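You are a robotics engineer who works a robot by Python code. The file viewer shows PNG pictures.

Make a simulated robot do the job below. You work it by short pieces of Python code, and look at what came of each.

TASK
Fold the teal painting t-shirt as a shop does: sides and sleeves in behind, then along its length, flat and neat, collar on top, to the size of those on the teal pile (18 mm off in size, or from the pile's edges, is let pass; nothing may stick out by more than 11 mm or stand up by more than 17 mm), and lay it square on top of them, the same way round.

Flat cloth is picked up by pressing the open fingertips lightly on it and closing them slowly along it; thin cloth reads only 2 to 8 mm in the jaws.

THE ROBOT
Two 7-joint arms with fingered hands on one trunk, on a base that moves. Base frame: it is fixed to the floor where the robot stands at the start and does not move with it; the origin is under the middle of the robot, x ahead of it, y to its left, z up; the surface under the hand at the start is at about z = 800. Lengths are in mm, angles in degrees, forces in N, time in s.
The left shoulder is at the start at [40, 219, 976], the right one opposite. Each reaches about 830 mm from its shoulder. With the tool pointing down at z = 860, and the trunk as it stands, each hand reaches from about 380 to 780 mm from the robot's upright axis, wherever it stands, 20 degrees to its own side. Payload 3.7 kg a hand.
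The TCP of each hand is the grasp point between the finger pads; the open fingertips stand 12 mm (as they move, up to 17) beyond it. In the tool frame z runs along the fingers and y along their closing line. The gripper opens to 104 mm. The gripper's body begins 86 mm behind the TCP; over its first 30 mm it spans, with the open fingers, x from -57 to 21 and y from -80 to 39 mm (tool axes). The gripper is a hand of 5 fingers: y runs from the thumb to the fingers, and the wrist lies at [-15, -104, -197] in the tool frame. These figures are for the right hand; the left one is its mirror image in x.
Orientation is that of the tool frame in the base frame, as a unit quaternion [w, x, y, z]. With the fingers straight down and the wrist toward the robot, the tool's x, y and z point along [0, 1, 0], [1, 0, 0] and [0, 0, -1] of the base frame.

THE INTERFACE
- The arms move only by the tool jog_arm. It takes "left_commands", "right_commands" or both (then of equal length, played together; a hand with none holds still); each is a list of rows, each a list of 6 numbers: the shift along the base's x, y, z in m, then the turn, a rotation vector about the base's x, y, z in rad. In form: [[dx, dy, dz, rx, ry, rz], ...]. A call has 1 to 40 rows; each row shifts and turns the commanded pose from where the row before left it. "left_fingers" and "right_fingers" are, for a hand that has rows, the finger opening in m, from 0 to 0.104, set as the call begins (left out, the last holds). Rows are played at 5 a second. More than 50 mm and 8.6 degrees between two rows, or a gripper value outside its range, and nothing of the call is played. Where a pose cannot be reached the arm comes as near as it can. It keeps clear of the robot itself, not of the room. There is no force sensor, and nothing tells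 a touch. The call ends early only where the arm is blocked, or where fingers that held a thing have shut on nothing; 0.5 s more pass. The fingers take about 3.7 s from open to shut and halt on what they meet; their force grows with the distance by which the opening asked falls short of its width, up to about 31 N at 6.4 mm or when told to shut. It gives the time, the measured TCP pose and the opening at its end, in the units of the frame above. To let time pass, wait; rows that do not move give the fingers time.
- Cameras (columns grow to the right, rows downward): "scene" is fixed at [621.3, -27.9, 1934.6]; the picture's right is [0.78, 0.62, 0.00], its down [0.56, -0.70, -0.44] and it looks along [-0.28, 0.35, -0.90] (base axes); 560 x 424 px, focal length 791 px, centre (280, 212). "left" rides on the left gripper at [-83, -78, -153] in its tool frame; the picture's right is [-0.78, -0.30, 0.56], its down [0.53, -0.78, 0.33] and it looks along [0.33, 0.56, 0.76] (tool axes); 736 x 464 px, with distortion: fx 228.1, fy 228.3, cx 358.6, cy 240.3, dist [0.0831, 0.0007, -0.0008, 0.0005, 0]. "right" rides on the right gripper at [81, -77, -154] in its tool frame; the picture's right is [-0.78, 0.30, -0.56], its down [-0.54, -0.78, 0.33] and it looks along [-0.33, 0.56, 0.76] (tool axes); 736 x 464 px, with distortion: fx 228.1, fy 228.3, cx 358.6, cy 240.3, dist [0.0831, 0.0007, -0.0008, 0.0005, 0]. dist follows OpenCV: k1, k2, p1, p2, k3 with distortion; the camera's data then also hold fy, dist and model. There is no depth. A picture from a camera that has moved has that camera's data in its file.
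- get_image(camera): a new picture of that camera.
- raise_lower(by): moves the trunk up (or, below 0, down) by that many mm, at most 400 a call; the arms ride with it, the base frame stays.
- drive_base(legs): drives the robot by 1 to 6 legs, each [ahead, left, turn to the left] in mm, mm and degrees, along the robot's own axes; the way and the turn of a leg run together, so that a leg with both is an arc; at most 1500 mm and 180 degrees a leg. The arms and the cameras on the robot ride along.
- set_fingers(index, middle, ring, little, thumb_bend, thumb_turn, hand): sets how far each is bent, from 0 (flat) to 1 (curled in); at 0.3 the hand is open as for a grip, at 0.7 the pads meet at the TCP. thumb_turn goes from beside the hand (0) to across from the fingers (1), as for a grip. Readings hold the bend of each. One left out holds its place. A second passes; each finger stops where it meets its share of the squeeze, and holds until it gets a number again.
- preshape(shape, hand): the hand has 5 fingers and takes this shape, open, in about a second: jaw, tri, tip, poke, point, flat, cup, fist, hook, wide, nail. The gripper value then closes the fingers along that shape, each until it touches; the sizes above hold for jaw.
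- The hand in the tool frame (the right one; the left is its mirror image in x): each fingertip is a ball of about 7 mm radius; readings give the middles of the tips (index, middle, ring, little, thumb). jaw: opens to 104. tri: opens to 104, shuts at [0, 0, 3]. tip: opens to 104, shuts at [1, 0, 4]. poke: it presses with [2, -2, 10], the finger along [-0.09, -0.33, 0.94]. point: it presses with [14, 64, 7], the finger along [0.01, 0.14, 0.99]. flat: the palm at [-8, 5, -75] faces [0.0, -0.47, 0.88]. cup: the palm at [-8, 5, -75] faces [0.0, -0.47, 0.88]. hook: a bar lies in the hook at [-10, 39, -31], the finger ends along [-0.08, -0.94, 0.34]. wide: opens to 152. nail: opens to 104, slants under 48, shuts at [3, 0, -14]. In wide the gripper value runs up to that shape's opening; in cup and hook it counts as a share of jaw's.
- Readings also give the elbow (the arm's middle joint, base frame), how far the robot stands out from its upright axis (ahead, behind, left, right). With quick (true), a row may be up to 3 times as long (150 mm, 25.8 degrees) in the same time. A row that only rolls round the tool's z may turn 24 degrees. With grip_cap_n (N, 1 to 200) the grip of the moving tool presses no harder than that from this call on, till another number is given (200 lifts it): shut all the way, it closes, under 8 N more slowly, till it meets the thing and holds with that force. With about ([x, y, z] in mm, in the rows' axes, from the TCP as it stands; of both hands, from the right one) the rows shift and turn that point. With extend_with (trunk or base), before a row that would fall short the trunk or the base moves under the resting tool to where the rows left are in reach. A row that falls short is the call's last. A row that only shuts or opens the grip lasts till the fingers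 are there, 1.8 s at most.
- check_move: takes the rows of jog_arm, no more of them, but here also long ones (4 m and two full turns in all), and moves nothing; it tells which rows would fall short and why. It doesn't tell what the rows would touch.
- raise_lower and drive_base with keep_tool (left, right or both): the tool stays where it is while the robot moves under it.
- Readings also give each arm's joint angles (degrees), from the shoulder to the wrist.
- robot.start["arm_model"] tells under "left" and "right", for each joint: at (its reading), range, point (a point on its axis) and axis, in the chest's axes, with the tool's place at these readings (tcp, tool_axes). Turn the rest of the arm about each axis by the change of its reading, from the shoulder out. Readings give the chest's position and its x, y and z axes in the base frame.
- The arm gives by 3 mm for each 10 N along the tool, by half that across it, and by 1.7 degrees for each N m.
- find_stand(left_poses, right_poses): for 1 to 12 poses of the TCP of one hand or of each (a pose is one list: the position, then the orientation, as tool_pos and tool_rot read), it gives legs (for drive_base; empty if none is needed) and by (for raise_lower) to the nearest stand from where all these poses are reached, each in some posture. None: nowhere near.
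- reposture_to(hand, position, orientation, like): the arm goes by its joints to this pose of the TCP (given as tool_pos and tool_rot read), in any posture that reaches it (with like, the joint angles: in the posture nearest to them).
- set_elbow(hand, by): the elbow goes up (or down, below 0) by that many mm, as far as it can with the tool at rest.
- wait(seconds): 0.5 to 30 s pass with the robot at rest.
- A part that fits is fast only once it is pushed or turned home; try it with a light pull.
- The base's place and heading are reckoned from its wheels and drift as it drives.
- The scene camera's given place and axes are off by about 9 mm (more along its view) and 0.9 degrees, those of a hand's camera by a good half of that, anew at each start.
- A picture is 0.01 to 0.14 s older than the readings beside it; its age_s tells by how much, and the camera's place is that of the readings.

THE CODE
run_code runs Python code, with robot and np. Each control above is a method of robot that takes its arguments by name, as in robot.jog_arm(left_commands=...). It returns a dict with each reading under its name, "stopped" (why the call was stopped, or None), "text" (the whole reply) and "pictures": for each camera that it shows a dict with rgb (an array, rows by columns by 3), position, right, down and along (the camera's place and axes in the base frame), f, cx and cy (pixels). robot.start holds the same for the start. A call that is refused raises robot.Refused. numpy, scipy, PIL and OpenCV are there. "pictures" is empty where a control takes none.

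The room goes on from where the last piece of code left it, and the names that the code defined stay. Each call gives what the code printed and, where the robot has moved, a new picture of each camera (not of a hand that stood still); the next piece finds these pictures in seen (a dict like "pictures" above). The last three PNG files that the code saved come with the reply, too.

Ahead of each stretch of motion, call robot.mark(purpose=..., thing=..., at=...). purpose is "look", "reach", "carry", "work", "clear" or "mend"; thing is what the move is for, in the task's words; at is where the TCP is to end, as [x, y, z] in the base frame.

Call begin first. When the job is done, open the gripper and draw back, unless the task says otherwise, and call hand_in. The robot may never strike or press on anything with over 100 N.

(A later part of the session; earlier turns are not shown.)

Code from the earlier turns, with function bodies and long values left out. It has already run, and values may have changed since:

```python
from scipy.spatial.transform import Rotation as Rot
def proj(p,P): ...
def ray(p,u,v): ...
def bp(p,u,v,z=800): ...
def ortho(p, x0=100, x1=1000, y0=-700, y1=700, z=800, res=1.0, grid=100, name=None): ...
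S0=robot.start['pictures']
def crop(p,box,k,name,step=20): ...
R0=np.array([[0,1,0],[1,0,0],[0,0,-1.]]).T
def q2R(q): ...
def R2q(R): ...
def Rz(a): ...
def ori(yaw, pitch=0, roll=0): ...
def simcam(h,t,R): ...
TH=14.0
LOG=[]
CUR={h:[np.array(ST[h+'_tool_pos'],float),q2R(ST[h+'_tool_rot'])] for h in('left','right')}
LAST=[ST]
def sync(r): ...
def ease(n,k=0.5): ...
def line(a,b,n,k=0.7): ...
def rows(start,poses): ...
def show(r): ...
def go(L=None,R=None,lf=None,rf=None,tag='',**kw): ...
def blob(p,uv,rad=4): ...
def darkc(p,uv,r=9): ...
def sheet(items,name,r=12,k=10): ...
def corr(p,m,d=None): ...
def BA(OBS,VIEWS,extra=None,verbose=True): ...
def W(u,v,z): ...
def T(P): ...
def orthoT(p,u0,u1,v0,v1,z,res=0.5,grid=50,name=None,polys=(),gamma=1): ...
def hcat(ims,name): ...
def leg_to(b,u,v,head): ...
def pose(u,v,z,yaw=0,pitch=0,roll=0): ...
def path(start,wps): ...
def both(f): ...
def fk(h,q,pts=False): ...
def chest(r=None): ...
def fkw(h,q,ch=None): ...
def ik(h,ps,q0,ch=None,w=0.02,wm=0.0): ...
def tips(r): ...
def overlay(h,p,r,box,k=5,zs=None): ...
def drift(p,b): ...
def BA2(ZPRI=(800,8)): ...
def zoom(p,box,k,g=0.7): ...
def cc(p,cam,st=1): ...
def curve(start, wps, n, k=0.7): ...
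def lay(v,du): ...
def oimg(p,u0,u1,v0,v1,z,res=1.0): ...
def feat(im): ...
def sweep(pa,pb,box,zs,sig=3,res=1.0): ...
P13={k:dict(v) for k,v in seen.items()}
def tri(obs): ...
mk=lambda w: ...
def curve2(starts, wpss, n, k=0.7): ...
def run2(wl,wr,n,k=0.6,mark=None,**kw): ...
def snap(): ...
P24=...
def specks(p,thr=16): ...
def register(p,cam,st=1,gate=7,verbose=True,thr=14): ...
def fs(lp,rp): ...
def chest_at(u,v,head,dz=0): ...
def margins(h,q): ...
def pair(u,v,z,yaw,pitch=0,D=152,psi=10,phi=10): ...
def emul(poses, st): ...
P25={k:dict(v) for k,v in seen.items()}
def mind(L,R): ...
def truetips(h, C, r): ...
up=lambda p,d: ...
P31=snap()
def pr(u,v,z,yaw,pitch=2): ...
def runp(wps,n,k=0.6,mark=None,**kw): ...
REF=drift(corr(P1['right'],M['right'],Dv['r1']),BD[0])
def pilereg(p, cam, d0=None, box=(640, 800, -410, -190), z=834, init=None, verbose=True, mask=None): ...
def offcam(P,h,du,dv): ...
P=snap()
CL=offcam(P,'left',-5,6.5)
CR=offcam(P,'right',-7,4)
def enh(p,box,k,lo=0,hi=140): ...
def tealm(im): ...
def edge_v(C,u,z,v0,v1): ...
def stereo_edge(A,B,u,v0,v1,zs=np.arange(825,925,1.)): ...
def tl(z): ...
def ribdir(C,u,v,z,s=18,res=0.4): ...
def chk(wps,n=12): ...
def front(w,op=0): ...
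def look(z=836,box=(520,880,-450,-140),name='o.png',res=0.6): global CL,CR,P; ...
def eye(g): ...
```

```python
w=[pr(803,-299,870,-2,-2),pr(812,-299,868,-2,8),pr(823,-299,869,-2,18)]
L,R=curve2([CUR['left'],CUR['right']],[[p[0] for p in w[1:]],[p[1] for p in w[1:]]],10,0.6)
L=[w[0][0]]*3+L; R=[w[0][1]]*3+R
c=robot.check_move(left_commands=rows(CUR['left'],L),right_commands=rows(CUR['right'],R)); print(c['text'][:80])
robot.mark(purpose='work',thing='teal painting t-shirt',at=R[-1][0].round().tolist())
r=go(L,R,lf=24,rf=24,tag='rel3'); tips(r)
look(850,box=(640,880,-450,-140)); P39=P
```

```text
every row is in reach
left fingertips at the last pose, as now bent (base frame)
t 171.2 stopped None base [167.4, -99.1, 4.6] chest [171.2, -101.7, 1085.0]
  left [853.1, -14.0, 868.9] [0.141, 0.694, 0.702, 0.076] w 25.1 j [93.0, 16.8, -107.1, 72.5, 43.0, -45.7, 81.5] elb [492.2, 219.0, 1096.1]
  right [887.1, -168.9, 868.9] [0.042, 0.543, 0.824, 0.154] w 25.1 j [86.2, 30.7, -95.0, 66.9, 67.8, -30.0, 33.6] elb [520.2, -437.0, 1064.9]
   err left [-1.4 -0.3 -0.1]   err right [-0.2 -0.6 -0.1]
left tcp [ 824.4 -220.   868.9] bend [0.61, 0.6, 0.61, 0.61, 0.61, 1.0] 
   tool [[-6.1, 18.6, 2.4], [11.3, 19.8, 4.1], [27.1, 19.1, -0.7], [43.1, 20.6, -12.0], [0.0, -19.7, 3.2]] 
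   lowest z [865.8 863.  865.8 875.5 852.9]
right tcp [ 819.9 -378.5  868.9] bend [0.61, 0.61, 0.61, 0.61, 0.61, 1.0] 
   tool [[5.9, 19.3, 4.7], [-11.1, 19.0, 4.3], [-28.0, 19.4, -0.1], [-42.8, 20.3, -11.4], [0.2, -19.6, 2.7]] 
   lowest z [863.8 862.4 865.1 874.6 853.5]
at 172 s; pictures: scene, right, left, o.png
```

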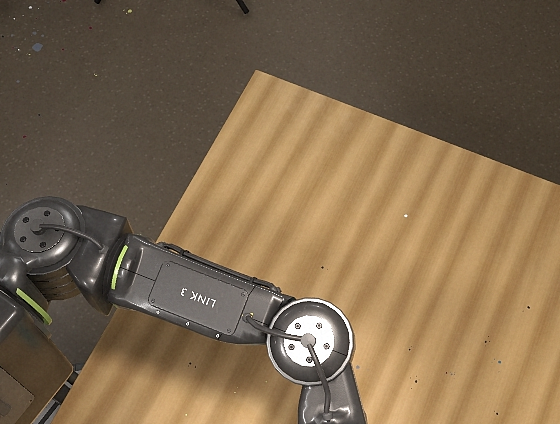

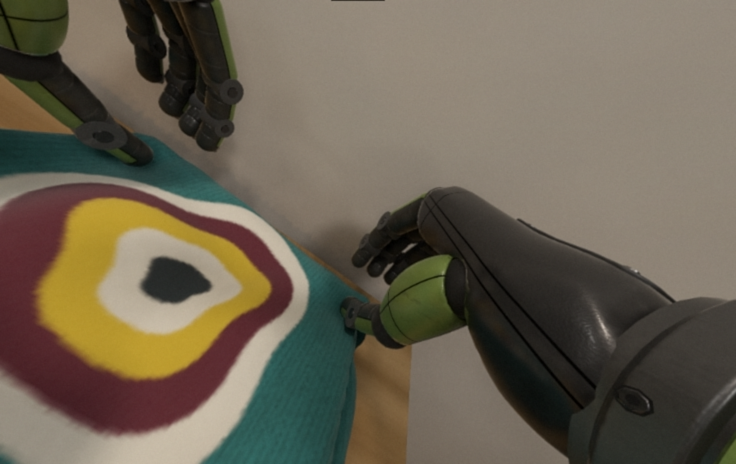

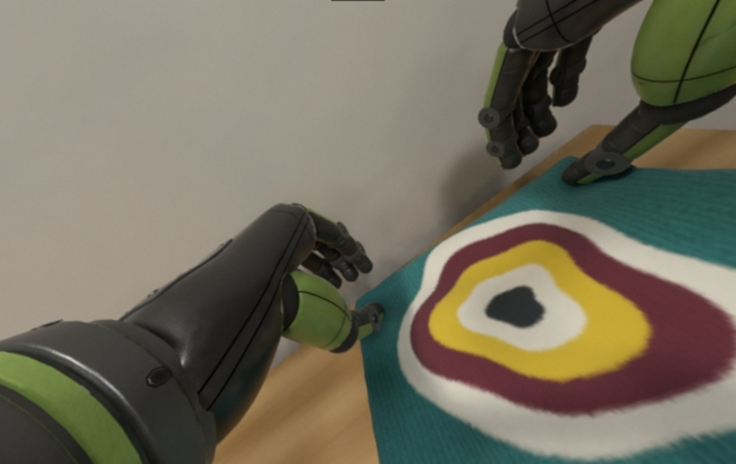

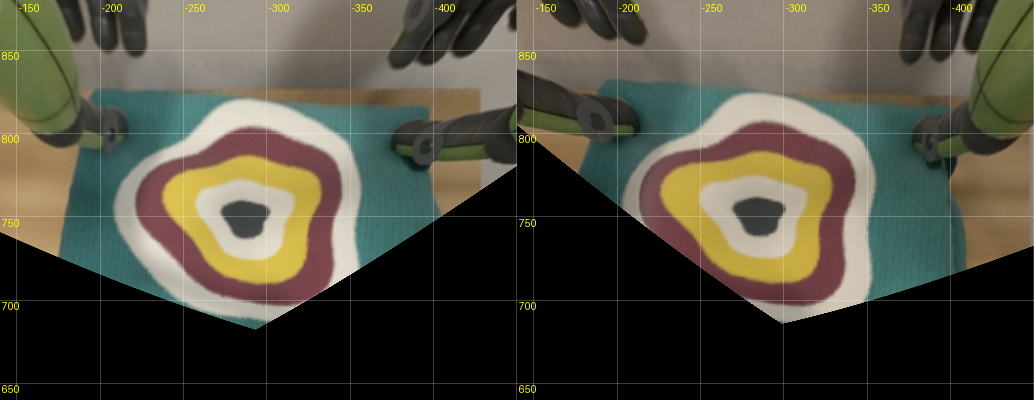

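```python
print(eye((745,-289,856)))
a=pr(818,-299,900,-2,16); b=pair(740,-297,955,-2,0,D=185,psi=10,phi=9); c=pair(640,-295,965,-2,-14,D=230,psi=10,phi=9)
r=run2([a[0],b[0],c[0]],[a[1],b[1],c[1]],16,mark=('clear','teal painting t-shirt'),tag='up3')
look(850,box=(520,880,-450,-140)); P40=P
print(eye((742,-289,856)))
```

```text
(array([ 747.4, -286.6,  858.9]), [array([0.3, 0.4]), array([ 0.5, -0.4])])
t 175.8 stopped None base [167.4, -99.1, 4.6] chest [170.6, -101.9, 1081.2]
  left [667.5, -19.1, 964.3] [-0.013, 0.679, 0.718, -0.153] w 25.5 j [109.3, 29.2, -98.5, 96.5, 89.1, -70.6, 71.2] elb [448.7, 280.0, 1174.0]
  right [715.8, -244.6, 964.9] [-0.15, 0.561, 0.813, -0.043] w 25.5 j [103.2, 46.9, -92.2, 88.7, 97.4, -72.2, 30.1] elb [469.9, -513.9, 1134.0]
   err left [-0.9 -0.2 -0.7]   err right [-0.5 -0.7 -0.1]
left tcp [ 643.1 -180.   964.3] bend [0.61, 0.6, 0.61, 0.61, 0.61, 1.0] 
   tool [[-6.1, 18.6, 2.4], [11.3, 19.8, 4.1], [27.1, 19.1, -0.7], [43.1, 20.6, -12.0], [0.0, -19.7, 3.2]] 
   lowest z [951.8 946.6 948.3 955.7 958.9]
right tcp [ 635.4 -410.5  964.9] bend [0.61, 0.61, 0.61, 0.61, 0.61, 1.0] 
   tool [[5.9, 19.3, 4.7], [-11.1, 19.0, 4.3], [-28.0, 19.4, -0.1], [-42.8, 20.3, -11.4], [0.2, -19.6, 2.7]] 
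   lowest z [950.  947.1 947.9 955.5 960. ]
(array([ 746.1, -285.6,  851. ]), [array([-0. , -0.1]), array([-0.,  0.])])
at 176 s; pictures: scene, right, left, o.png
```

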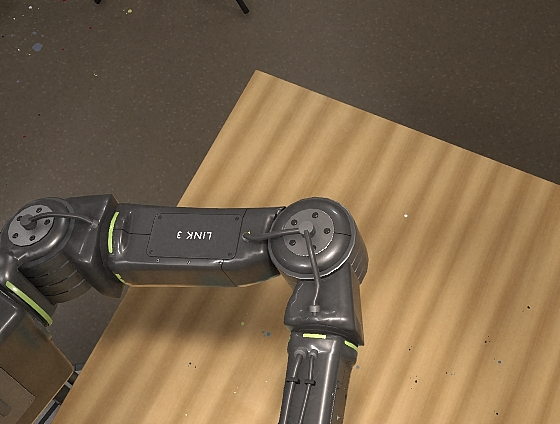

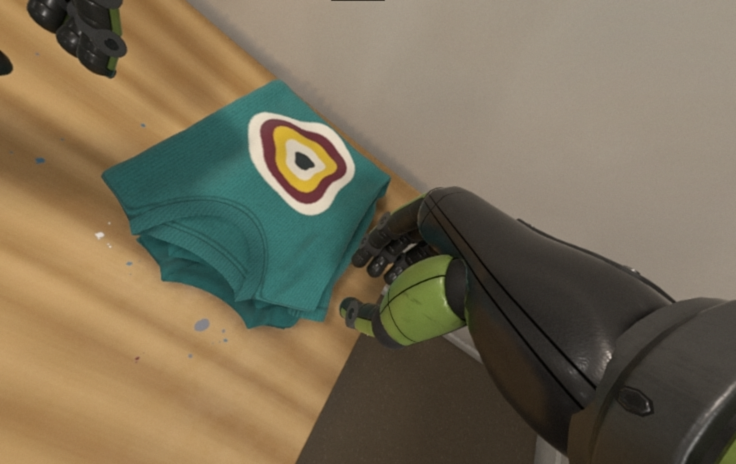

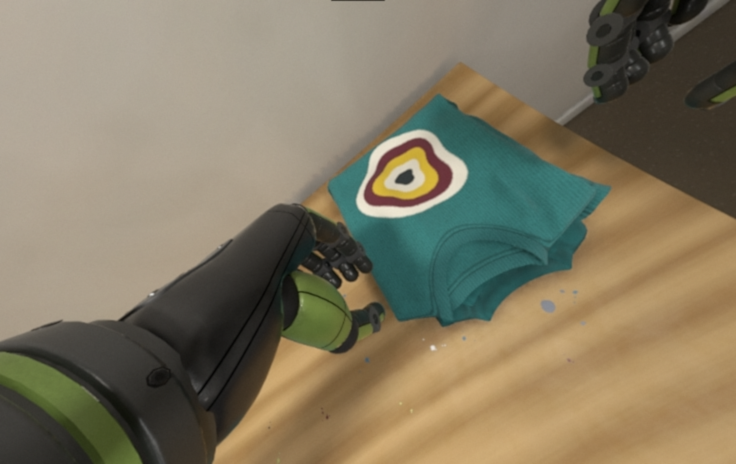

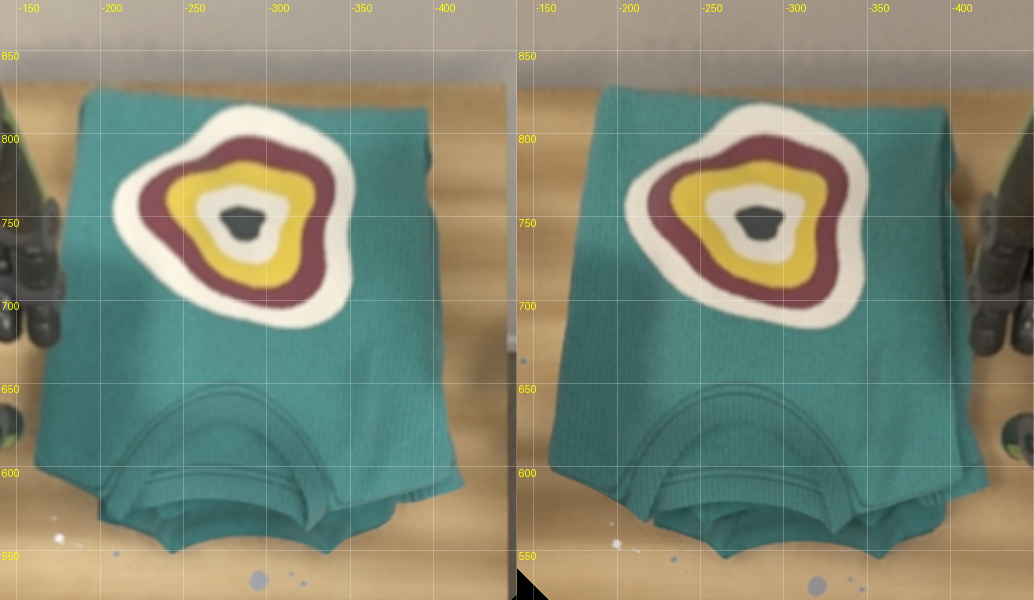

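```python
CLr=register(P40['left'],'left',gate=12); CRr=register(P40['right'],'right',gate=12)
print(T(CL['position']),T(CLr['position']),T(CR['position']),T(CRr['position']))
enh(P40['right'],(90,70,400,345),4,0,150).save('a.png'); enh(P40['left'],(320,80,630,355),4,0,170).save('b.png')
hcat([orthoT(REF,500,830,-440,-150,834,0.6,gamma=0.7),orthoT(CL,500,830,-440,-150,834,0.6,gamma=0.7)],'c.png')
```

```text
left 5 d(uvz) [-2.4  3.  -0.6] rot [0.01 0.02 0.  ] rms 0.13
right 3 d(uvz) [-1.9  4.5 -1. ] rot [-0.04  0.05  0.15] rms 0.24
[ 595.64002051 -216.31984036 1149.59747954] [ 598.22609624 -219.82567847 1149.0471426 ] [ 582.78527587 -367.5215286  1136.26331827] [ 587.85738015 -367.05983146 1135.2747922 ]
at 176 s; pictures: a.png, b.png, c.png
```

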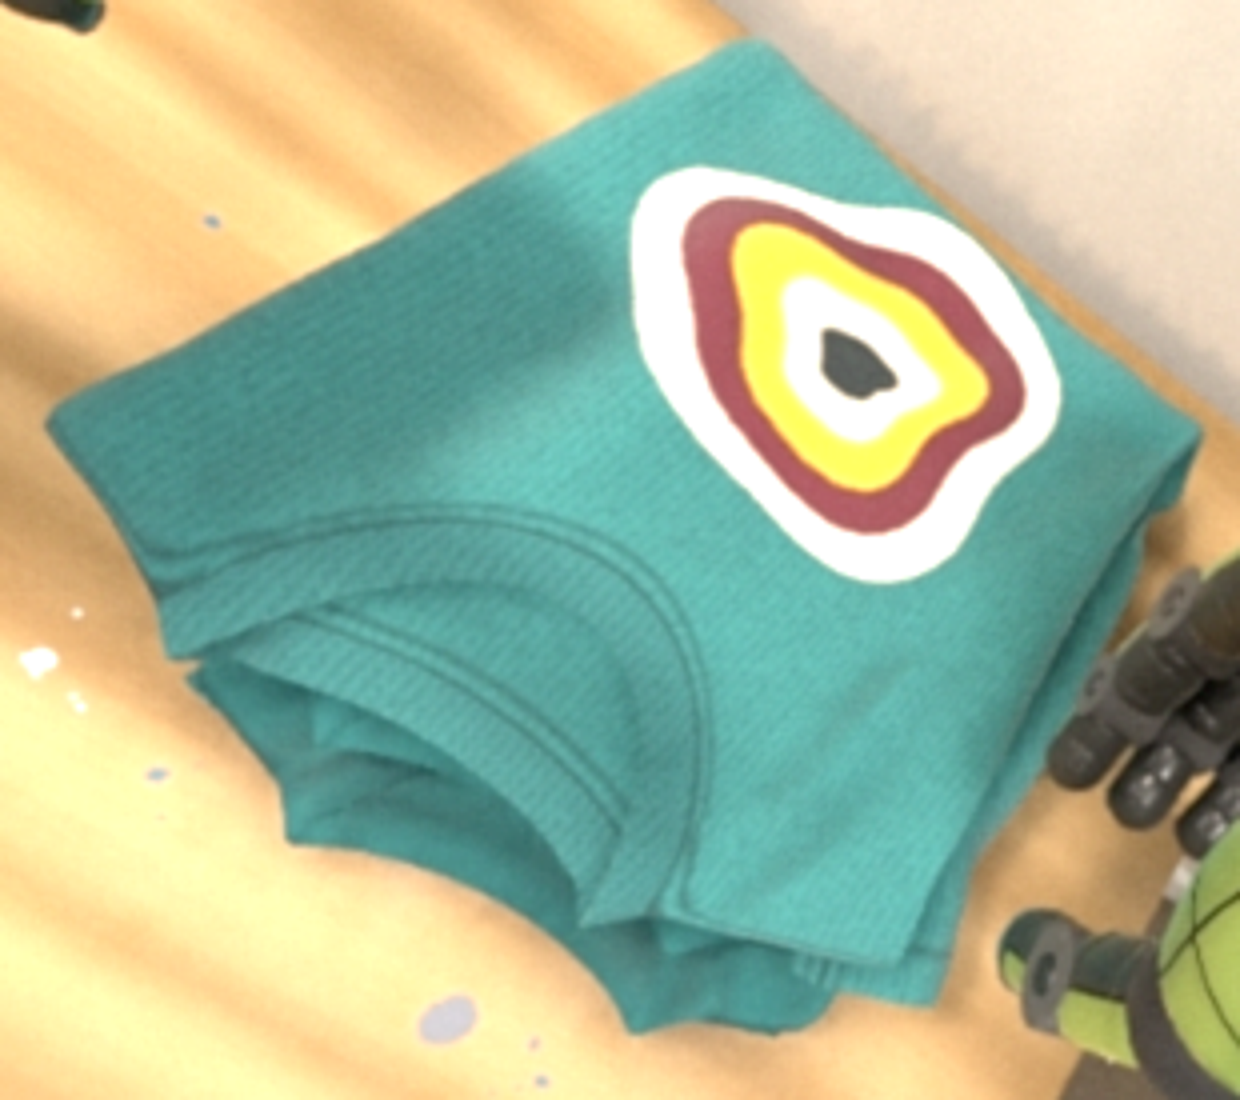

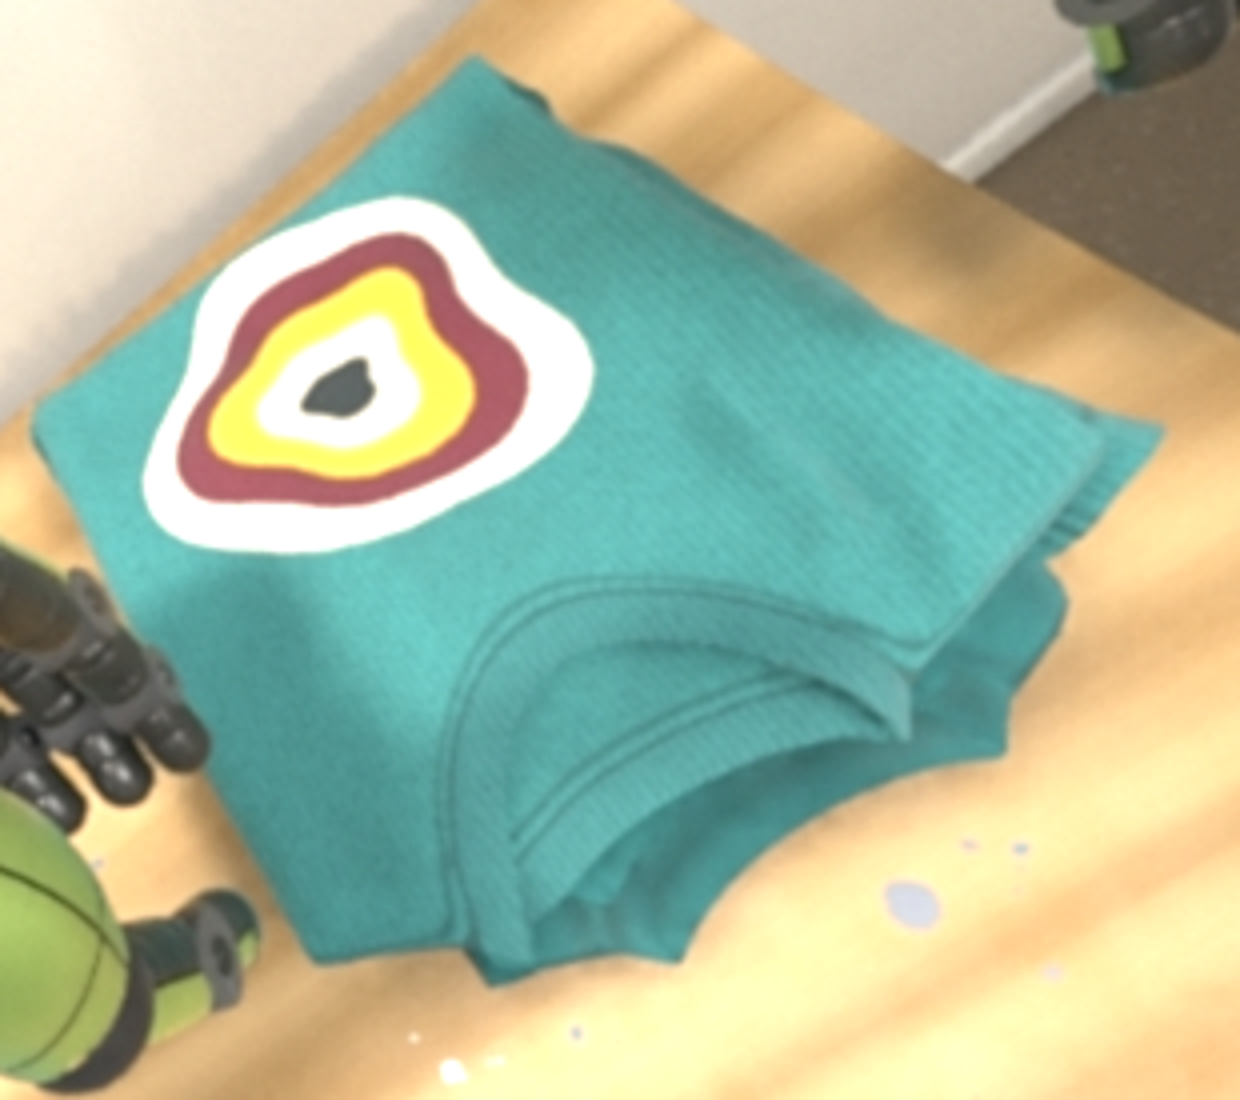

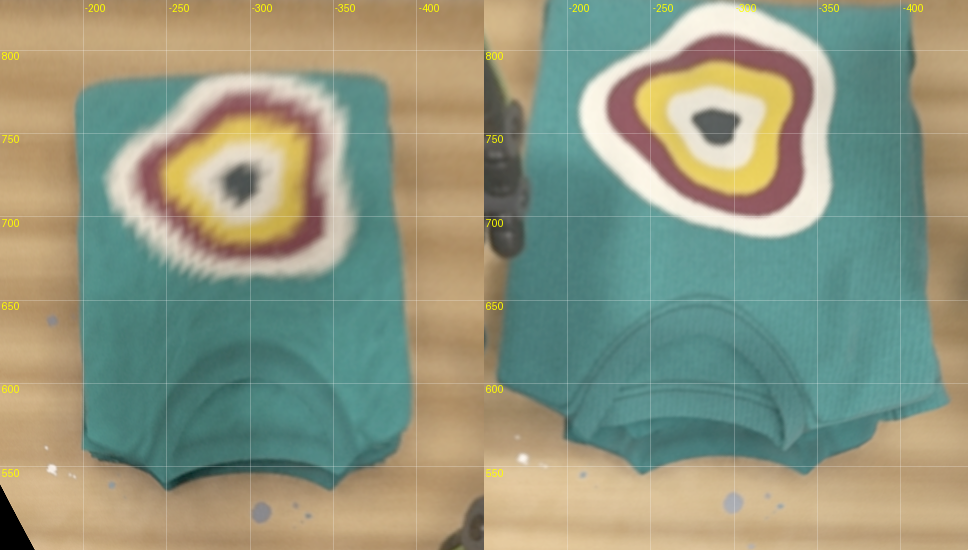

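```python
S=cc(P25['scene'],'scene'); S0c=cc(S0['scene'],'scene')
a=orthoT(S,400,740,-60,520,808,0.7,gamma=0.7); a.save('a.png')
b=orthoT(S0c,230,860,-60,560,806,0.7,gamma=0.7); b.save('b.png')
hcat([orthoT(CLr,530,850,-440,-140,848,0.5,gamma=0.7),orthoT(CRr,530,850,-440,-140,848,0.5,gamma=0.7)],'c.png')
```

```text
at 176 s; pictures: a.png, b.png, c.png
```

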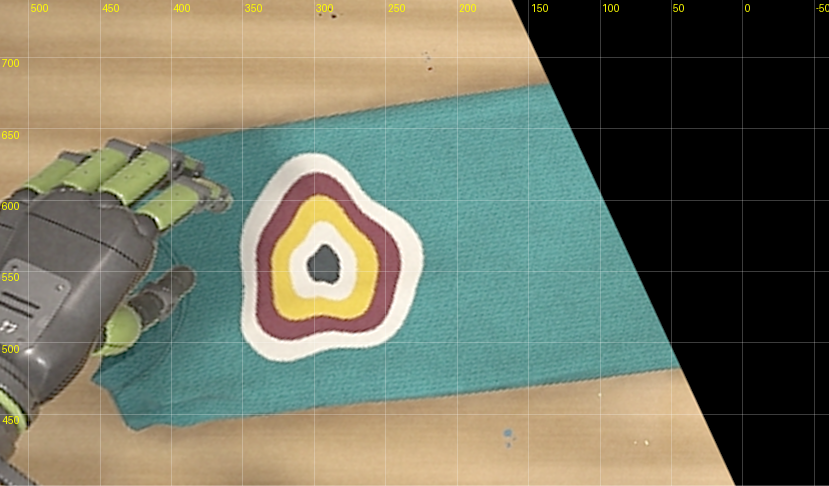

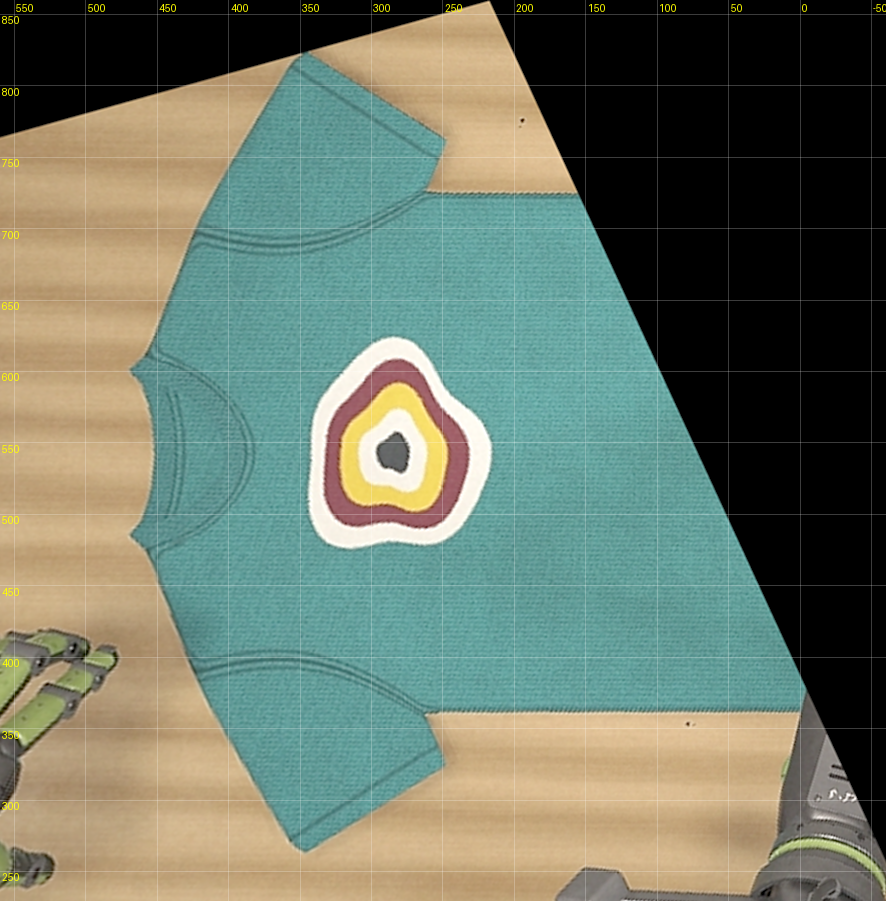

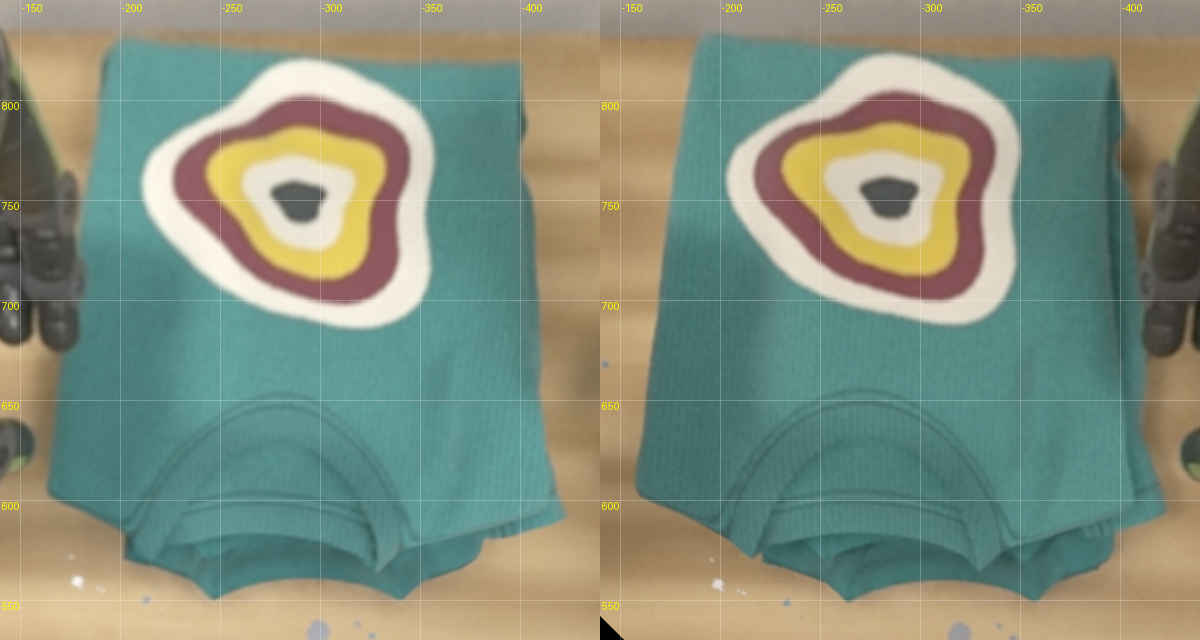

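```python
for i in (5,6,7,8,11,12,13,15,21,32,33,34,35,37,38):
    t,r=LOG[i]; s=f'{i} {t} '
    for h in('left','right'):
        F=np.array(r[h+'_fingertips']); s+=f" | {h} w {r[h+'_width']} gaps {np.round(np.linalg.norm(F[:2]-F[4],axis=1)-14,1)} bend {r[h+'_bend'][:5]}"
    print(s)
print(LAST[0]['trunk travel left (down, up)'],LAST[0]['stands out'])
hcat([zoom(P31['left'],(250,60,700,400),1.7),zoom(P31['right'],(30,60,480,400),1.7)],'a.png')
hcat([zoom(P24['left'],(200,40,736,464),1.4),zoom(P24['right'],(0,40,536,464),1.4)],'b.png')
hcat([zoom(P13['left'],(200,40,736,464),1.4),zoom(P13['scene'],(0,0,560,424),1.4)],'c.png')
```

```text
5 touch2  | left w 49.8 gaps [51.5 53.6] bend [0.51, 0.51, 0.5, 0.51, 0.51] | right w 50.2 gaps [51.  51.8] bend [0.5, 0.51, 0.5, 0.5, 0.5]
6 close1  | left w 0.0 gaps [1.7 3.8] bend [0.7, 0.71, 0.72, 0.72, 0.69] | right w 0.8 gaps [1.3 6. ] bend [0.72, 0.72, 0.72, 0.72, 0.62]
7 lift1  | left w 0.0 gaps [1.  3.5] bend [0.7, 0.71, 0.72, 0.72, 0.69] | right w 0.0 gaps [1.7 5.7] bend [0.71, 0.72, 0.72, 0.72, 0.62]
8 lay1  | left w 0.0 gaps [1.  3.5] bend [0.7, 0.71, 0.72, 0.72, 0.69] | right w 0.0 gaps [1.7 5.7] bend [0.71, 0.72, 0.72, 0.72, 0.62]
11 touch3  | left w 43.7 gaps [44.5 45.8] bend [0.53, 0.53, 0.53, 0.53, 0.54] | right w 44.1 gaps [45.2 46.4] bend [0.53, 0.53, 0.53, 0.53, 0.53]
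12 close2  | left w 0.0 gaps [1.8 2.4] bend [0.69, 0.7, 0.72, 0.72, 0.7] | right w 0.0 gaps [0.1 4.1] bend [0.7, 0.71, 0.72, 0.72, 0.69]
13 lift2a  | left w 0.0 gaps [3.  3.3] bend [0.68, 0.7, 0.72, 0.72, 0.7] | right w 0.0 gaps [0.7 2.3] bend [0.69, 0.71, 0.72, 0.72, 0.69]
15 lift2c  | left w 0.0 gaps [3.  3.3] bend [0.68, 0.7, 0.72, 0.72, 0.7] | right w 0.0 gaps [0.7 2.3] bend [0.69, 0.71, 0.72, 0.72, 0.69]
21 lay2d  | left w 0.0 gaps [1.2 3.3] bend [0.67, 0.7, 0.72, 0.72, 0.7] | right w 0.0 gaps [-0.9  1.7] bend [0.7, 0.71, 0.72, 0.72, 0.69]
32 touch4  | left w 51.7 gaps [53.1 53.1] bend [0.5, 0.51, 0.5, 0.5, 0.5] | right w 52.4 gaps [52.8 52.4] bend [0.49, 0.5, 0.5, 0.5, 0.5]
33 close3  | left w 0.0 gaps [3.6 7.2] bend [0.69, 0.71, 0.71, 0.72, 0.67] | right w 8.0 gaps [17.7 19.8] bend [0.71, 0.72, 0.72, 0.72, 0.55]
34 close3b  | left w 0.0 gaps [3.6 5.7] bend [0.69, 0.71, 0.71, 0.72, 0.67] | right w 0.0 gaps [4.7 7. ] bend [0.71, 0.72, 0.72, 0.72, 0.61]
35 lift3  | left w 0.0 gaps [3.6 5.7] bend [0.69, 0.71, 0.71, 0.72, 0.67] | right w 0.0 gaps [4.7 6. ] bend [0.71, 0.72, 0.72, 0.72, 0.61]
37 swing  | left w 0.0 gaps [3.7 5.4] bend [0.7, 0.7, 0.71, 0.72, 0.67] | right w 0.0 gaps [3.4 5.9] bend [0.71, 0.72, 0.72, 0.72, 0.62]
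38 lay3a  | left w 0.0 gaps [3.7 5.4] bend [0.7, 0.7, 0.71, 0.72, 0.67] | right w 0.0 gaps [3.4 5.9] bend [0.71, 0.72, 0.72, 0.72, 0.62]
[-320.0, 151.0] [600.0, 390.0, 420.0, 510.0]
at 176 s; pictures: a.png, b.png, c.png
```

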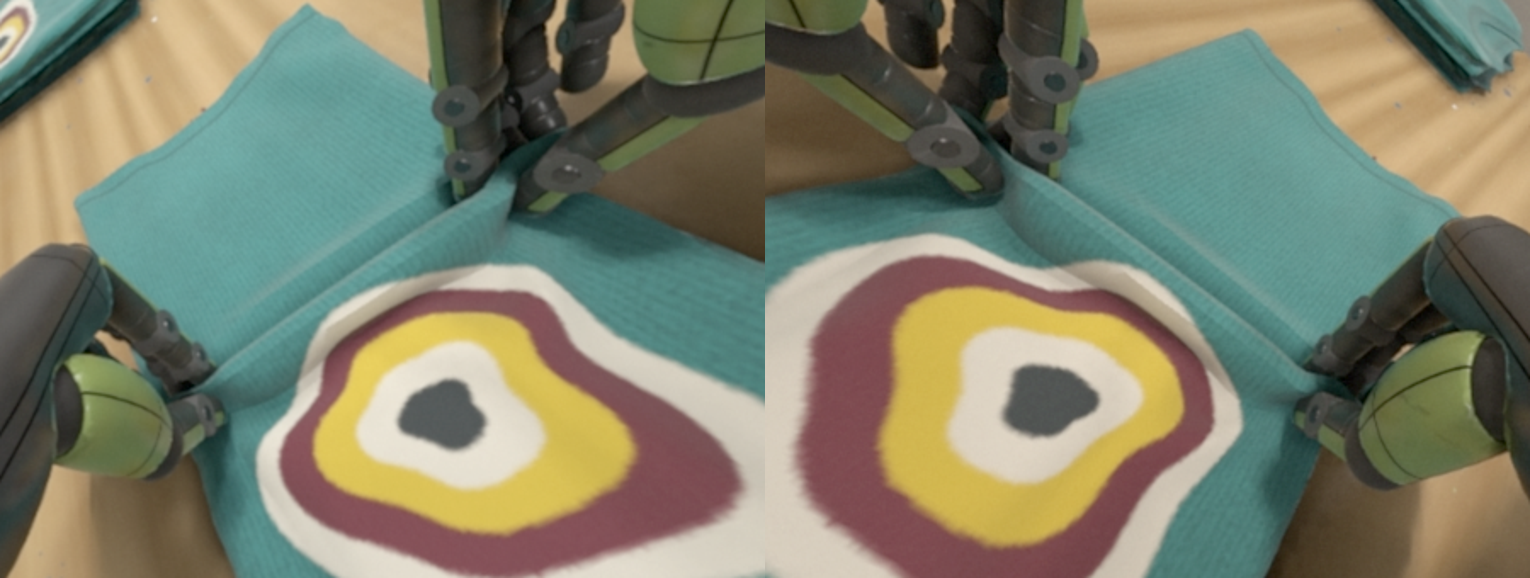

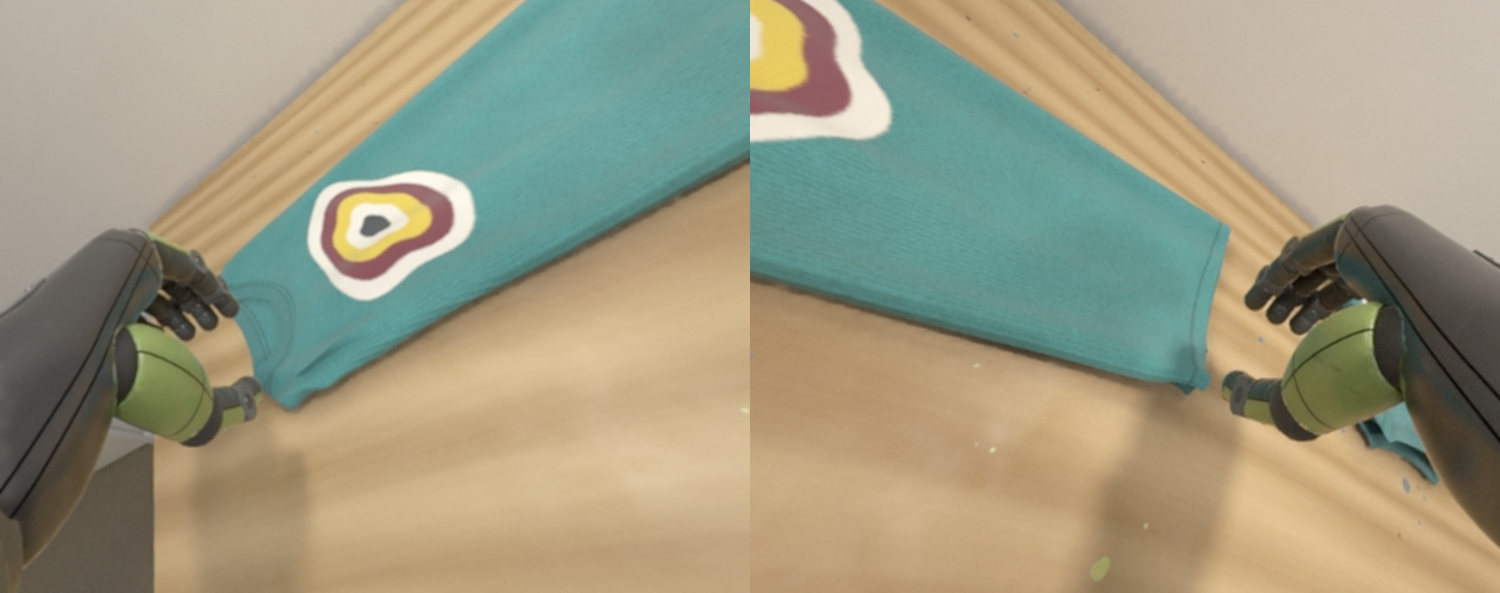

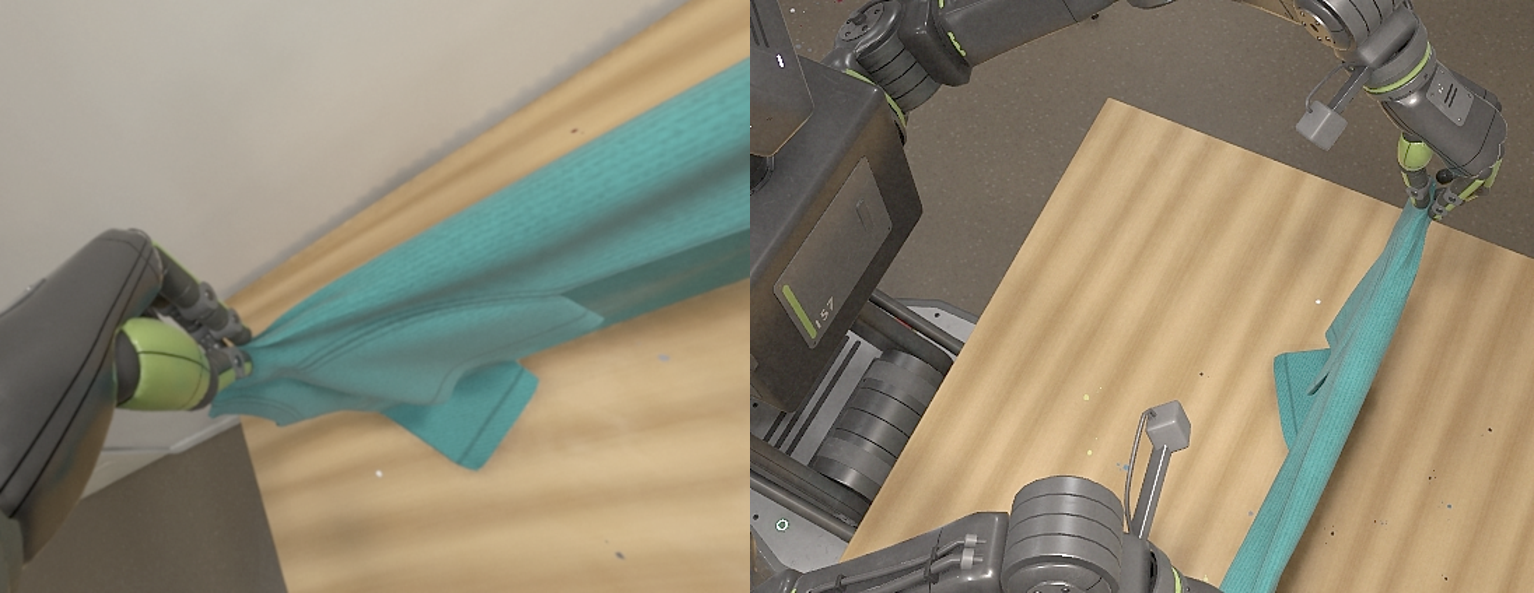

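```python
for h in('left','right'): print(h,[j['range'] for j in robot.start['arm_model'][h]['joints']] if 'joints' in robot.start['arm_model'][h] else robot.start['arm_model'][h])
for i in (0,1,15,20,27,28,35,36,37,38):
    t,r=LOG[i]; b=r['robot x, y, heading']; print(i,t,'base',T(np.array([b[0],b[1],0]))[:2].round(),round(b[2]-TH,1),'chest z',r['chest position'][2],r['left_joint angles'],r['right_joint angles'],r['stands out'])
zoom(S0['scene'],(0,0,560,424),2).save('a.png')
```

```text
left {'at': [48.61, 107.08, 0.3, 106.87, 109.93, -96.83, 15.94], 'range': [[-66.0, 170.0], [-23.0, 147.0], [-147.0, 147.0], [2.0, 144.0], [-164.0, 164.0], [-115.0, 115.0], [-172.0, 172.0]], 'point': [[40.0, 148.5, 0.9], [40.0, 217.0, 1.1], [19.0, 308.0, 19.7], [-16.7, 520.1, 78.4], [47.8, 512.1, 148.7], [185.8, 456.3, 281.0], [218.6, 456.2, 236.9]], 'axis': [[0.0, -1.0, -0.0021], [0.6612, -0.0016, 0.7502], [0.2203, -0.9555, -0.1962], [0.7206, 0.295, -0.6274], [-0.693, 0.2803, -0.6642], [-0.2268, -0.9593, -0.1682], [-0.5971, 0.0005, 0.8022]], 'slides': [False, False, False, False, False, False, False], 'tcp': [289.0, 441.4, 83.1], 'tool_axes': [[0.0068, 1.0, 0.0044], [1.0, -0.0068, -0.0059], [-0.0059, 0.0045, -1.0]]}
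right {'at': [124.19, 11.23, -82.21, 95.6, 88.39, -97.51, 84.18], 'range': [[-66.0, 170.0], [-23.0, 147.0], [-147.0, 147.0], [2.0, 144.0], [-164.0, 164.0], [-115.0, 115.0], [-172.0, 172.0]], 'point': [[40.0, -152.7, 0.3], [40.0, -221.2, 0.1], [117.2, -239.9, 52.5], [299.0, -264.0, 179.3], [315.7, -173.6, 206.4], [316.5, 22.7, 239.8], [349.3, 22.8, 195.6]], 'axis': [[0.0, -1.0, -0.0021], [0.5619, 0.0018, -0.8272], [0.8113, -0.196, 0.5508], [-0.5786, -0.1346, 0.8044], [0.004, 0.9858, 0.1678], [0.799, -0.104, 0.5923], [0.5957, 0.0017, -0.8032]], 'slides': [False, False, False, False, False, False, False], 'tcp': [419.5, 38.1, 41.8], 'tool_axes': [[0.0011, 1.0, 0.0029], [1.0, -0.001, -0.0077], [-0.0077, 0.0029, -1.0]]}
0 pre base [-4.  1.] -14.0 chest z 975.1 [-42.9, 145.3, 55.3, 78.8, 105.0, -63.8, 37.9] [111.8, 33.0, -86.2, 67.4, 80.3, -81.0, 34.7] [710.0, 430.0, 470.0, 440.0]
1 drive base [  4. 202.] 0.0 chest z 975.0 [-42.8, 145.3, 55.3, 78.8, 105.0, -63.8, 37.9] [111.8, 33.1, -86.2, 67.7, 80.0, -80.9, 34.8] [710.0, 430.0, 470.0, 440.0]
15 lift2c base [  4. 202.] 0.0 chest z 975.5 [121.5, 26.2, -82.0, 55.6, 80.9, -88.3, 28.7] [122.1, 29.2, -82.9, 58.2, 81.7, -88.0, 28.6] [660.0, 430.0, 410.0, 420.0]
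20 drive2 base [-51. 203.] 0.2 chest z 974.2 [103.5, 49.2, -91.7, 104.4, 45.2, -62.9, 66.8] [102.9, 47.5, -92.4, 96.2, 46.6, -57.6, 62.7] [680.0, 430.0, 510.0, 510.0]
27 drive3 base [ 42. 292.] -22.6 chest z 1081.9 [104.3, 56.2, -83.0, 121.7, 62.2, -81.5, 66.0] [102.9, 53.3, -84.1, 111.1, 61.2, -76.6, 60.1] [600.0, 390.0, 540.0, 530.0]
28 above3 base [ 42. 292.] -22.7 chest z 1080.2 [80.1, 34.2, -77.2, 58.3, 112.9, -72.9, -47.4] [90.5, -8.1, -97.6, 88.5, 61.9, -108.1, 146.3] [660.0, 390.0, 450.0, 280.0]
35 lift3 base [ 42. 292.] -22.7 chest z 1082.0 [103.1, 32.3, -72.2, 54.4, 115.7, -89.9, -32.7] [126.0, -6.3, -91.8, 80.8, 90.2, -109.2, 128.1] [650.0, 390.0, 440.0, 280.0]
36 drive4 base [ 138. -137.] -9.4 chest z 1082.2 [103.1, 32.7, -72.4, 55.2, 115.4, -89.6, -31.9] [126.0, -6.5, -91.8, 80.6, 90.2, -109.3, 128.1] [650.0, 390.0, 440.0, 280.0]
37 swing base [ 138. -137.] -9.4 chest z 1083.0 [128.3, 18.1, -83.1, 125.3, 91.0, -89.6, 112.4] [118.6, 70.2, -78.7, 132.7, 100.5, -77.9, 50.6] [400.0, 390.0, 360.0, 580.0]
38 lay3a base [ 139. -137.] -9.4 chest z 1082.7 [96.3, 15.4, -98.0, 66.8, 84.8, -64.8, 58.7] [91.7, 24.7, -90.2, 54.1, 97.1, -66.7, 12.7] [710.0, 390.0, 350.0, 400.0]
at 176 s; pictures: a.png
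```

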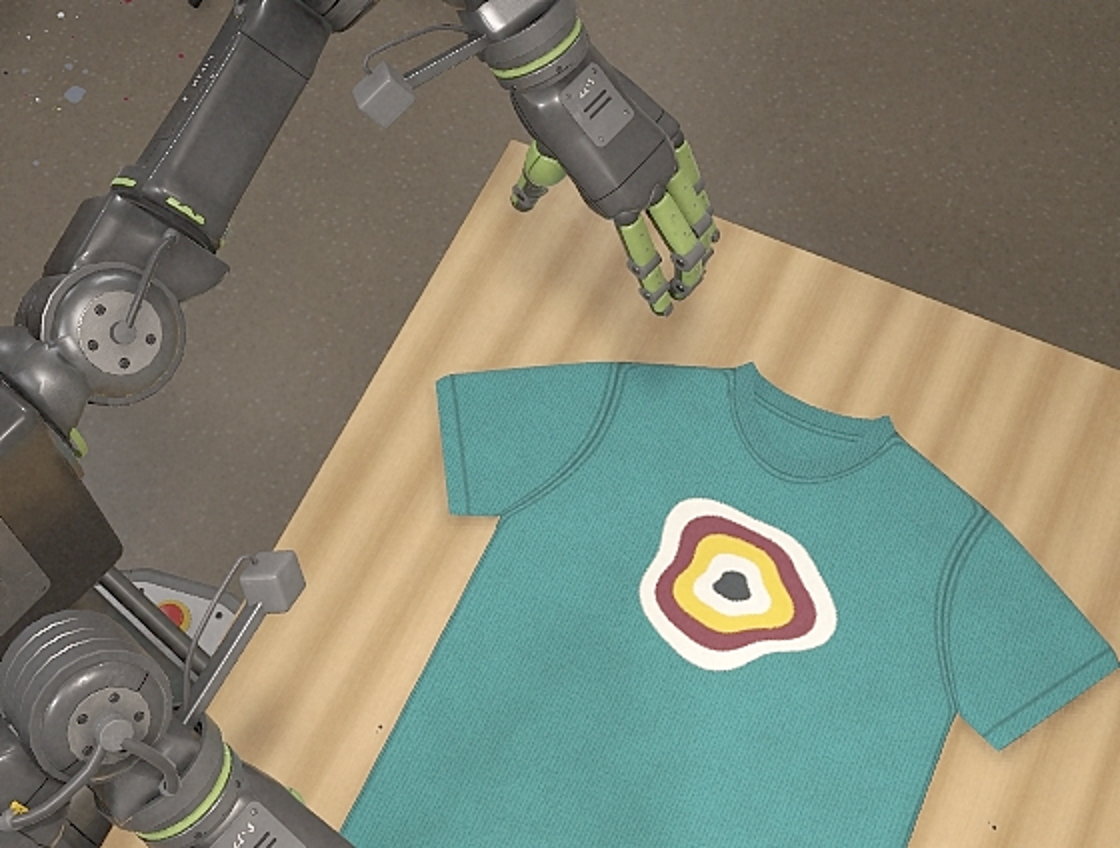

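```python
def hp(h,u,v,z,yaw=0,pitch=0,phi=0):
    s=1 if h=='left' else -1
    return (W(u,v,z),Rz(TH+yaw)@Rot.from_euler('y',-pitch,degrees=True).as_matrix()@Rot.from_euler('x',-s*phi,degrees=True).as_matrix()@R0)
def trial(h,seq,ch,q0=None):
    q=np.array(q0 if q0 is not None else LAST[0][h+'_joint angles'],float)
    for w in seq:
        ps_=hp(h,*w) if len(w)>2 else w
        q,e=ik(h,ps_,q,ch); t,Rr,Pj=fkw(h,q,ch)
        print(h,w if len(w)>2 else '','err',round(e,1),'q',q.round(),'min margin',margins(h,q).min().round(),'elbow',T(Pj[3]).round(),'wrist',T(Pj[5]).round())
    return q
ch=chest_at(-70,-170,0,107)
ql=trial('left',[(560,-140,870,-25,45,5),(620,-176,852,-28,52,5),(610,-176,960,-25,40,10)],ch)
qr=trial('right',[(520,-360,930,12,40,8),(590,-335,895,12,48,8)],ch)
ch=chest_at(-70,-170,0,255)
ql=trial('left',[(630,-190,1150,-12,30,15),(620,-190,1345,-12,25,15),(450,-190,1345,-12,15,15),(330,-190,1300,-12,10,15)],ch,ql)
qr=trial('right',[(630,-350,1150,12,30,10),(620,-350,1345,12,25,10),(450,-350,1345,12,15,10),(330,-350,1300,12,10,10)],ch,qr)
for nm,a,b in (('L corner',(398,319),(101.5,176)),('L ear',(443.5,326),(132.5,234.5)),('R ear',(547,265),(235.5,300.5)),('R corner',(595,189),(316,309.5)),('hem R',(611,187.5),(324,320.5)),('far L',(328.5,183),(280,80)),('far R',(439,94),(390,177.5)),('pile ear L',(490,320),(162.5,280)),('pile ear R',(571,268),(248.5,328))):
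    print(nm,tri([(CLr,a),(CRr,b)]))
```

```text
left (560, -140, 870, -25, 45, 5) err 0.0 q [ 55.  34. -69.  95.  -7. -28.  74.] min margin 49.0 elbow [201. 210. 934.] wrist [382. -21. 934.]
left (620, -176, 852, -28, 52, 5) err 0.0 q [ 49.  19. -56.  72. -20.  -9.  71.] min margin 42.0 elbow [210. 133. 891.] wrist [443. -45. 890.]
left (610, -176, 960, -25, 40, 10) err 0.0 q [ 77.  27. -78.  82.  28. -26.  60.] min margin 50.0 elbow [ 256.  177. 1024.] wrist [ 447.  -46. 1040.]
right (520, -360, 930, 12, 40, 8) err 0.0 q [ 55.  59. -60. 114.  15. -36.  67.] min margin 30.0 elbow [ 124. -652.  987.] wrist [ 329. -444. 1011.]
right (590, -335, 895, 12, 48, 8) err 0.0 q [ 47.  43. -53.  95.  -4. -24.  69.] min margin 49.0 elbow [ 156. -596.  925.] wrist [ 390. -421.  947.]
left (630, -190, 1150, -12, 30, 15) err 0.0 q [ 86.  19. -78.  74.  41. -42.  60.] min margin 42.0 elbow [ 277.  134. 1214.] wrist [ 464.  -88. 1259.]
left (620, -190, 1345, -12, 25, 15) err 0.0 q [105.   9. -66.  53.  65. -60.  36.] min margin 32.0 elbow [ 274.   79. 1323.] wrist [ 464.  -90. 1470.]
left (450, -190, 1345, -12, 15, 15) err 0.0 q [110.  21. -65.  90.  72. -83.  61.] min margin 32.0 elbow [ 253.  145. 1343.] wrist [ 318.  -95. 1498.]
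left (330, -190, 1300, -12, 10, 15) err 0.0 q [111.  25. -63. 114.  78. -92.  82.] min margin 23.0 elbow [ 243.  168. 1345.] wrist [ 211.  -98. 1466.]
right (630, -350, 1150, 12, 30, 10) err 0.0 q [ 72.  39. -54.  81.  53. -46.  27.] min margin 62.0 elbow [ 220. -576. 1162.] wrist [ 458. -437. 1264.]
right (620, -350, 1345, 12, 25, 10) err 0.0 q [ 99.  28. -50.  61.  65. -69.  17.] min margin 46.0 elbow [ 254. -526. 1285.] wrist [ 458. -434. 1475.]
right (450, -350, 1345, 12, 15, 10) err 0.0 q [100.  43. -48.  96.  76. -92.  39.] min margin 23.0 elbow [ 208. -596. 1286.] wrist [ 313. -429. 1503.]
right (330, -350, 1300, 12, 10, 10) err 0.0 q [ 99.  54. -44. 120.  88. -98.  56.] min margin 17.0 elbow [ 164. -639. 1273.] wrist [ 207. -426. 1471.]
L corner (array([ 603.4, -166. ,  856.3]), [array([0.6, 0.9]), array([ 1.3, -0.8])])
L ear (array([ 568.8, -202.2,  821.9]), [array([-0.5, -0.7]), array([-0.9,  0.6])])
R ear (array([ 564.2, -329.3,  845. ]), [array([-0.8, -0.8]), array([-0.8,  0.8])])
R corner (array([ 599. , -406.9,  858.3]), [array([-0.9, -0.8]), array([-0.6,  0.8])])
hem R (array([ 593. , -423.8,  846.1]), [array([-1.9, -1.6]), array([-1.2,  1.6])])
far L (array([ 821.4, -199.7,  858.9]), [array([-0.4, -0.6]), array([-0.5,  0.7])])
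far R (array([ 810.3, -394.7,  858.1]), [array([-0.3, -0.8]), array([-0.5,  0.6])])
pile ear L (array([ 544.4, -250.6,  810.1]), [array([-0.1, -0.2]), array([-0.2,  0.2])])
pile ear R (array([ 544.2, -356.8,  808. ]), [array([-0.3, -0.3]), array([-0.3,  0.3])])
at 176 s; pictures: none, as the robot has not moved
```

```python
b=LAST[0]['robot x, y, heading']
leg=leg_to(b,-40,-170,TH); print(leg)
robot.mark(purpose='mend',thing='teal painting t-shirt',at=W(570,-150,875).round().tolist())
r=robot.drive_base(legs=[leg]); LOG.append(('drive5',r)); LAST[0]=r; sync(r); show(r)
print(T(CUR['left'][0]),T(CUR['right'][0]))
r=run2([hp('left',520,-130,915,-20,22,6),hp('left',565,-148,872,-28,48,4)],[hp('right',480,-385,955,10,8,9),hp('right',505,-385,945,14,28,9)],16,mark=('mend','teal painting t-shirt'),lf=50,rf=50,tag='pregripL')
P=snap(); P41=P
CL=register(P['left'],'left',gate=16); CR=register(P['right'],'right',gate=16)
zoom(P['left'],(200,100,736,464),2.4).save('a.png'); zoom(P['right'],(0,60,536,424),2.4).save('b.png')
```

```text
[-175.31720933447716, -47.90972763081971, 9.4]
t 177.9 stopped None base [4.1, -177.2, 14.2] chest [5.1, -179.4, 1081.3]
  left [481.8, -17.2, 965.1] [-0.001, 0.618, 0.771, -0.156] w 25.5 j [109.2, 29.1, -98.3, 96.2, 89.4, -70.7, 70.8] elb [218.1, 242.1, 1173.9]
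  right [566.2, -231.4, 964.7] [-0.145, 0.492, 0.857, -0.055] w 25.5 j [103.2, 46.8, -92.2, 88.6, 97.4, -72.2, 30.0] elb [368.0, -537.0, 1134.0]
[ 463.32742432 -133.24705579  965.1       ] [ 493.40071358 -361.50260835  964.7       ]
t 181.6 stopped None base [4.1, -177.2, 14.2] chest [4.9, -179.9, 1081.9]
  left [583.6, -6.8, 871.3] [0.338, 0.729, 0.551, 0.225] w 47.9 j [65.6, 38.3, -86.7, 100.0, -24.7, -31.3, 100.0] elb [174.1, 277.2, 976.1]
  right [582.8, -251.9, 944.7] [0.058, 0.483, 0.839, 0.246] w 48.6 j [88.2, 69.3, -90.9, 118.6, 40.6, -35.0, 63.0] elb [293.1, -631.0, 1077.9]
   err left [-0.4  0.1 -0.7]   err right [-0.3 -0.5 -0.3]
left tcp [ 564.6 -147.8  871.3] bend [0.51, 0.51, 0.51, 0.51, 0.52, 1.0] 
   tool [[-5.3, 32.0, 3.5], [11.8, 31.8, 3.9], [26.7, 33.1, 0.4], [42.0, 34.5, -11.7], [-0.6, -33.1, 3.0]] 
   lowest z [885.9 884.7 887.4 895.8 837.8]
right tcp [ 504.5 -385.4  944.7] bend [0.51, 0.51, 0.51, 0.51, 0.53, 1.0] 
   tool [[6.0, 32.3, 4.4], [-11.0, 32.1, 3.9], [-28.4, 33.0, -0.1], [-43.1, 34.4, -12.0], [0.5, -33.1, 2.6]] 
   lowest z [949.8 947.8 949.3 958.2 920. ]
left 4 d(uvz) [-4.9  6.2  0.6] rot [ 0.15  0.02 -0.13] rms 0.19
right 0 d(uvz) [-1.4  2.5 -0.7] rot [0.08 0.04 0.45] rms None
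at 182 s; pictures: scene, right, left, a.png, b.png
```

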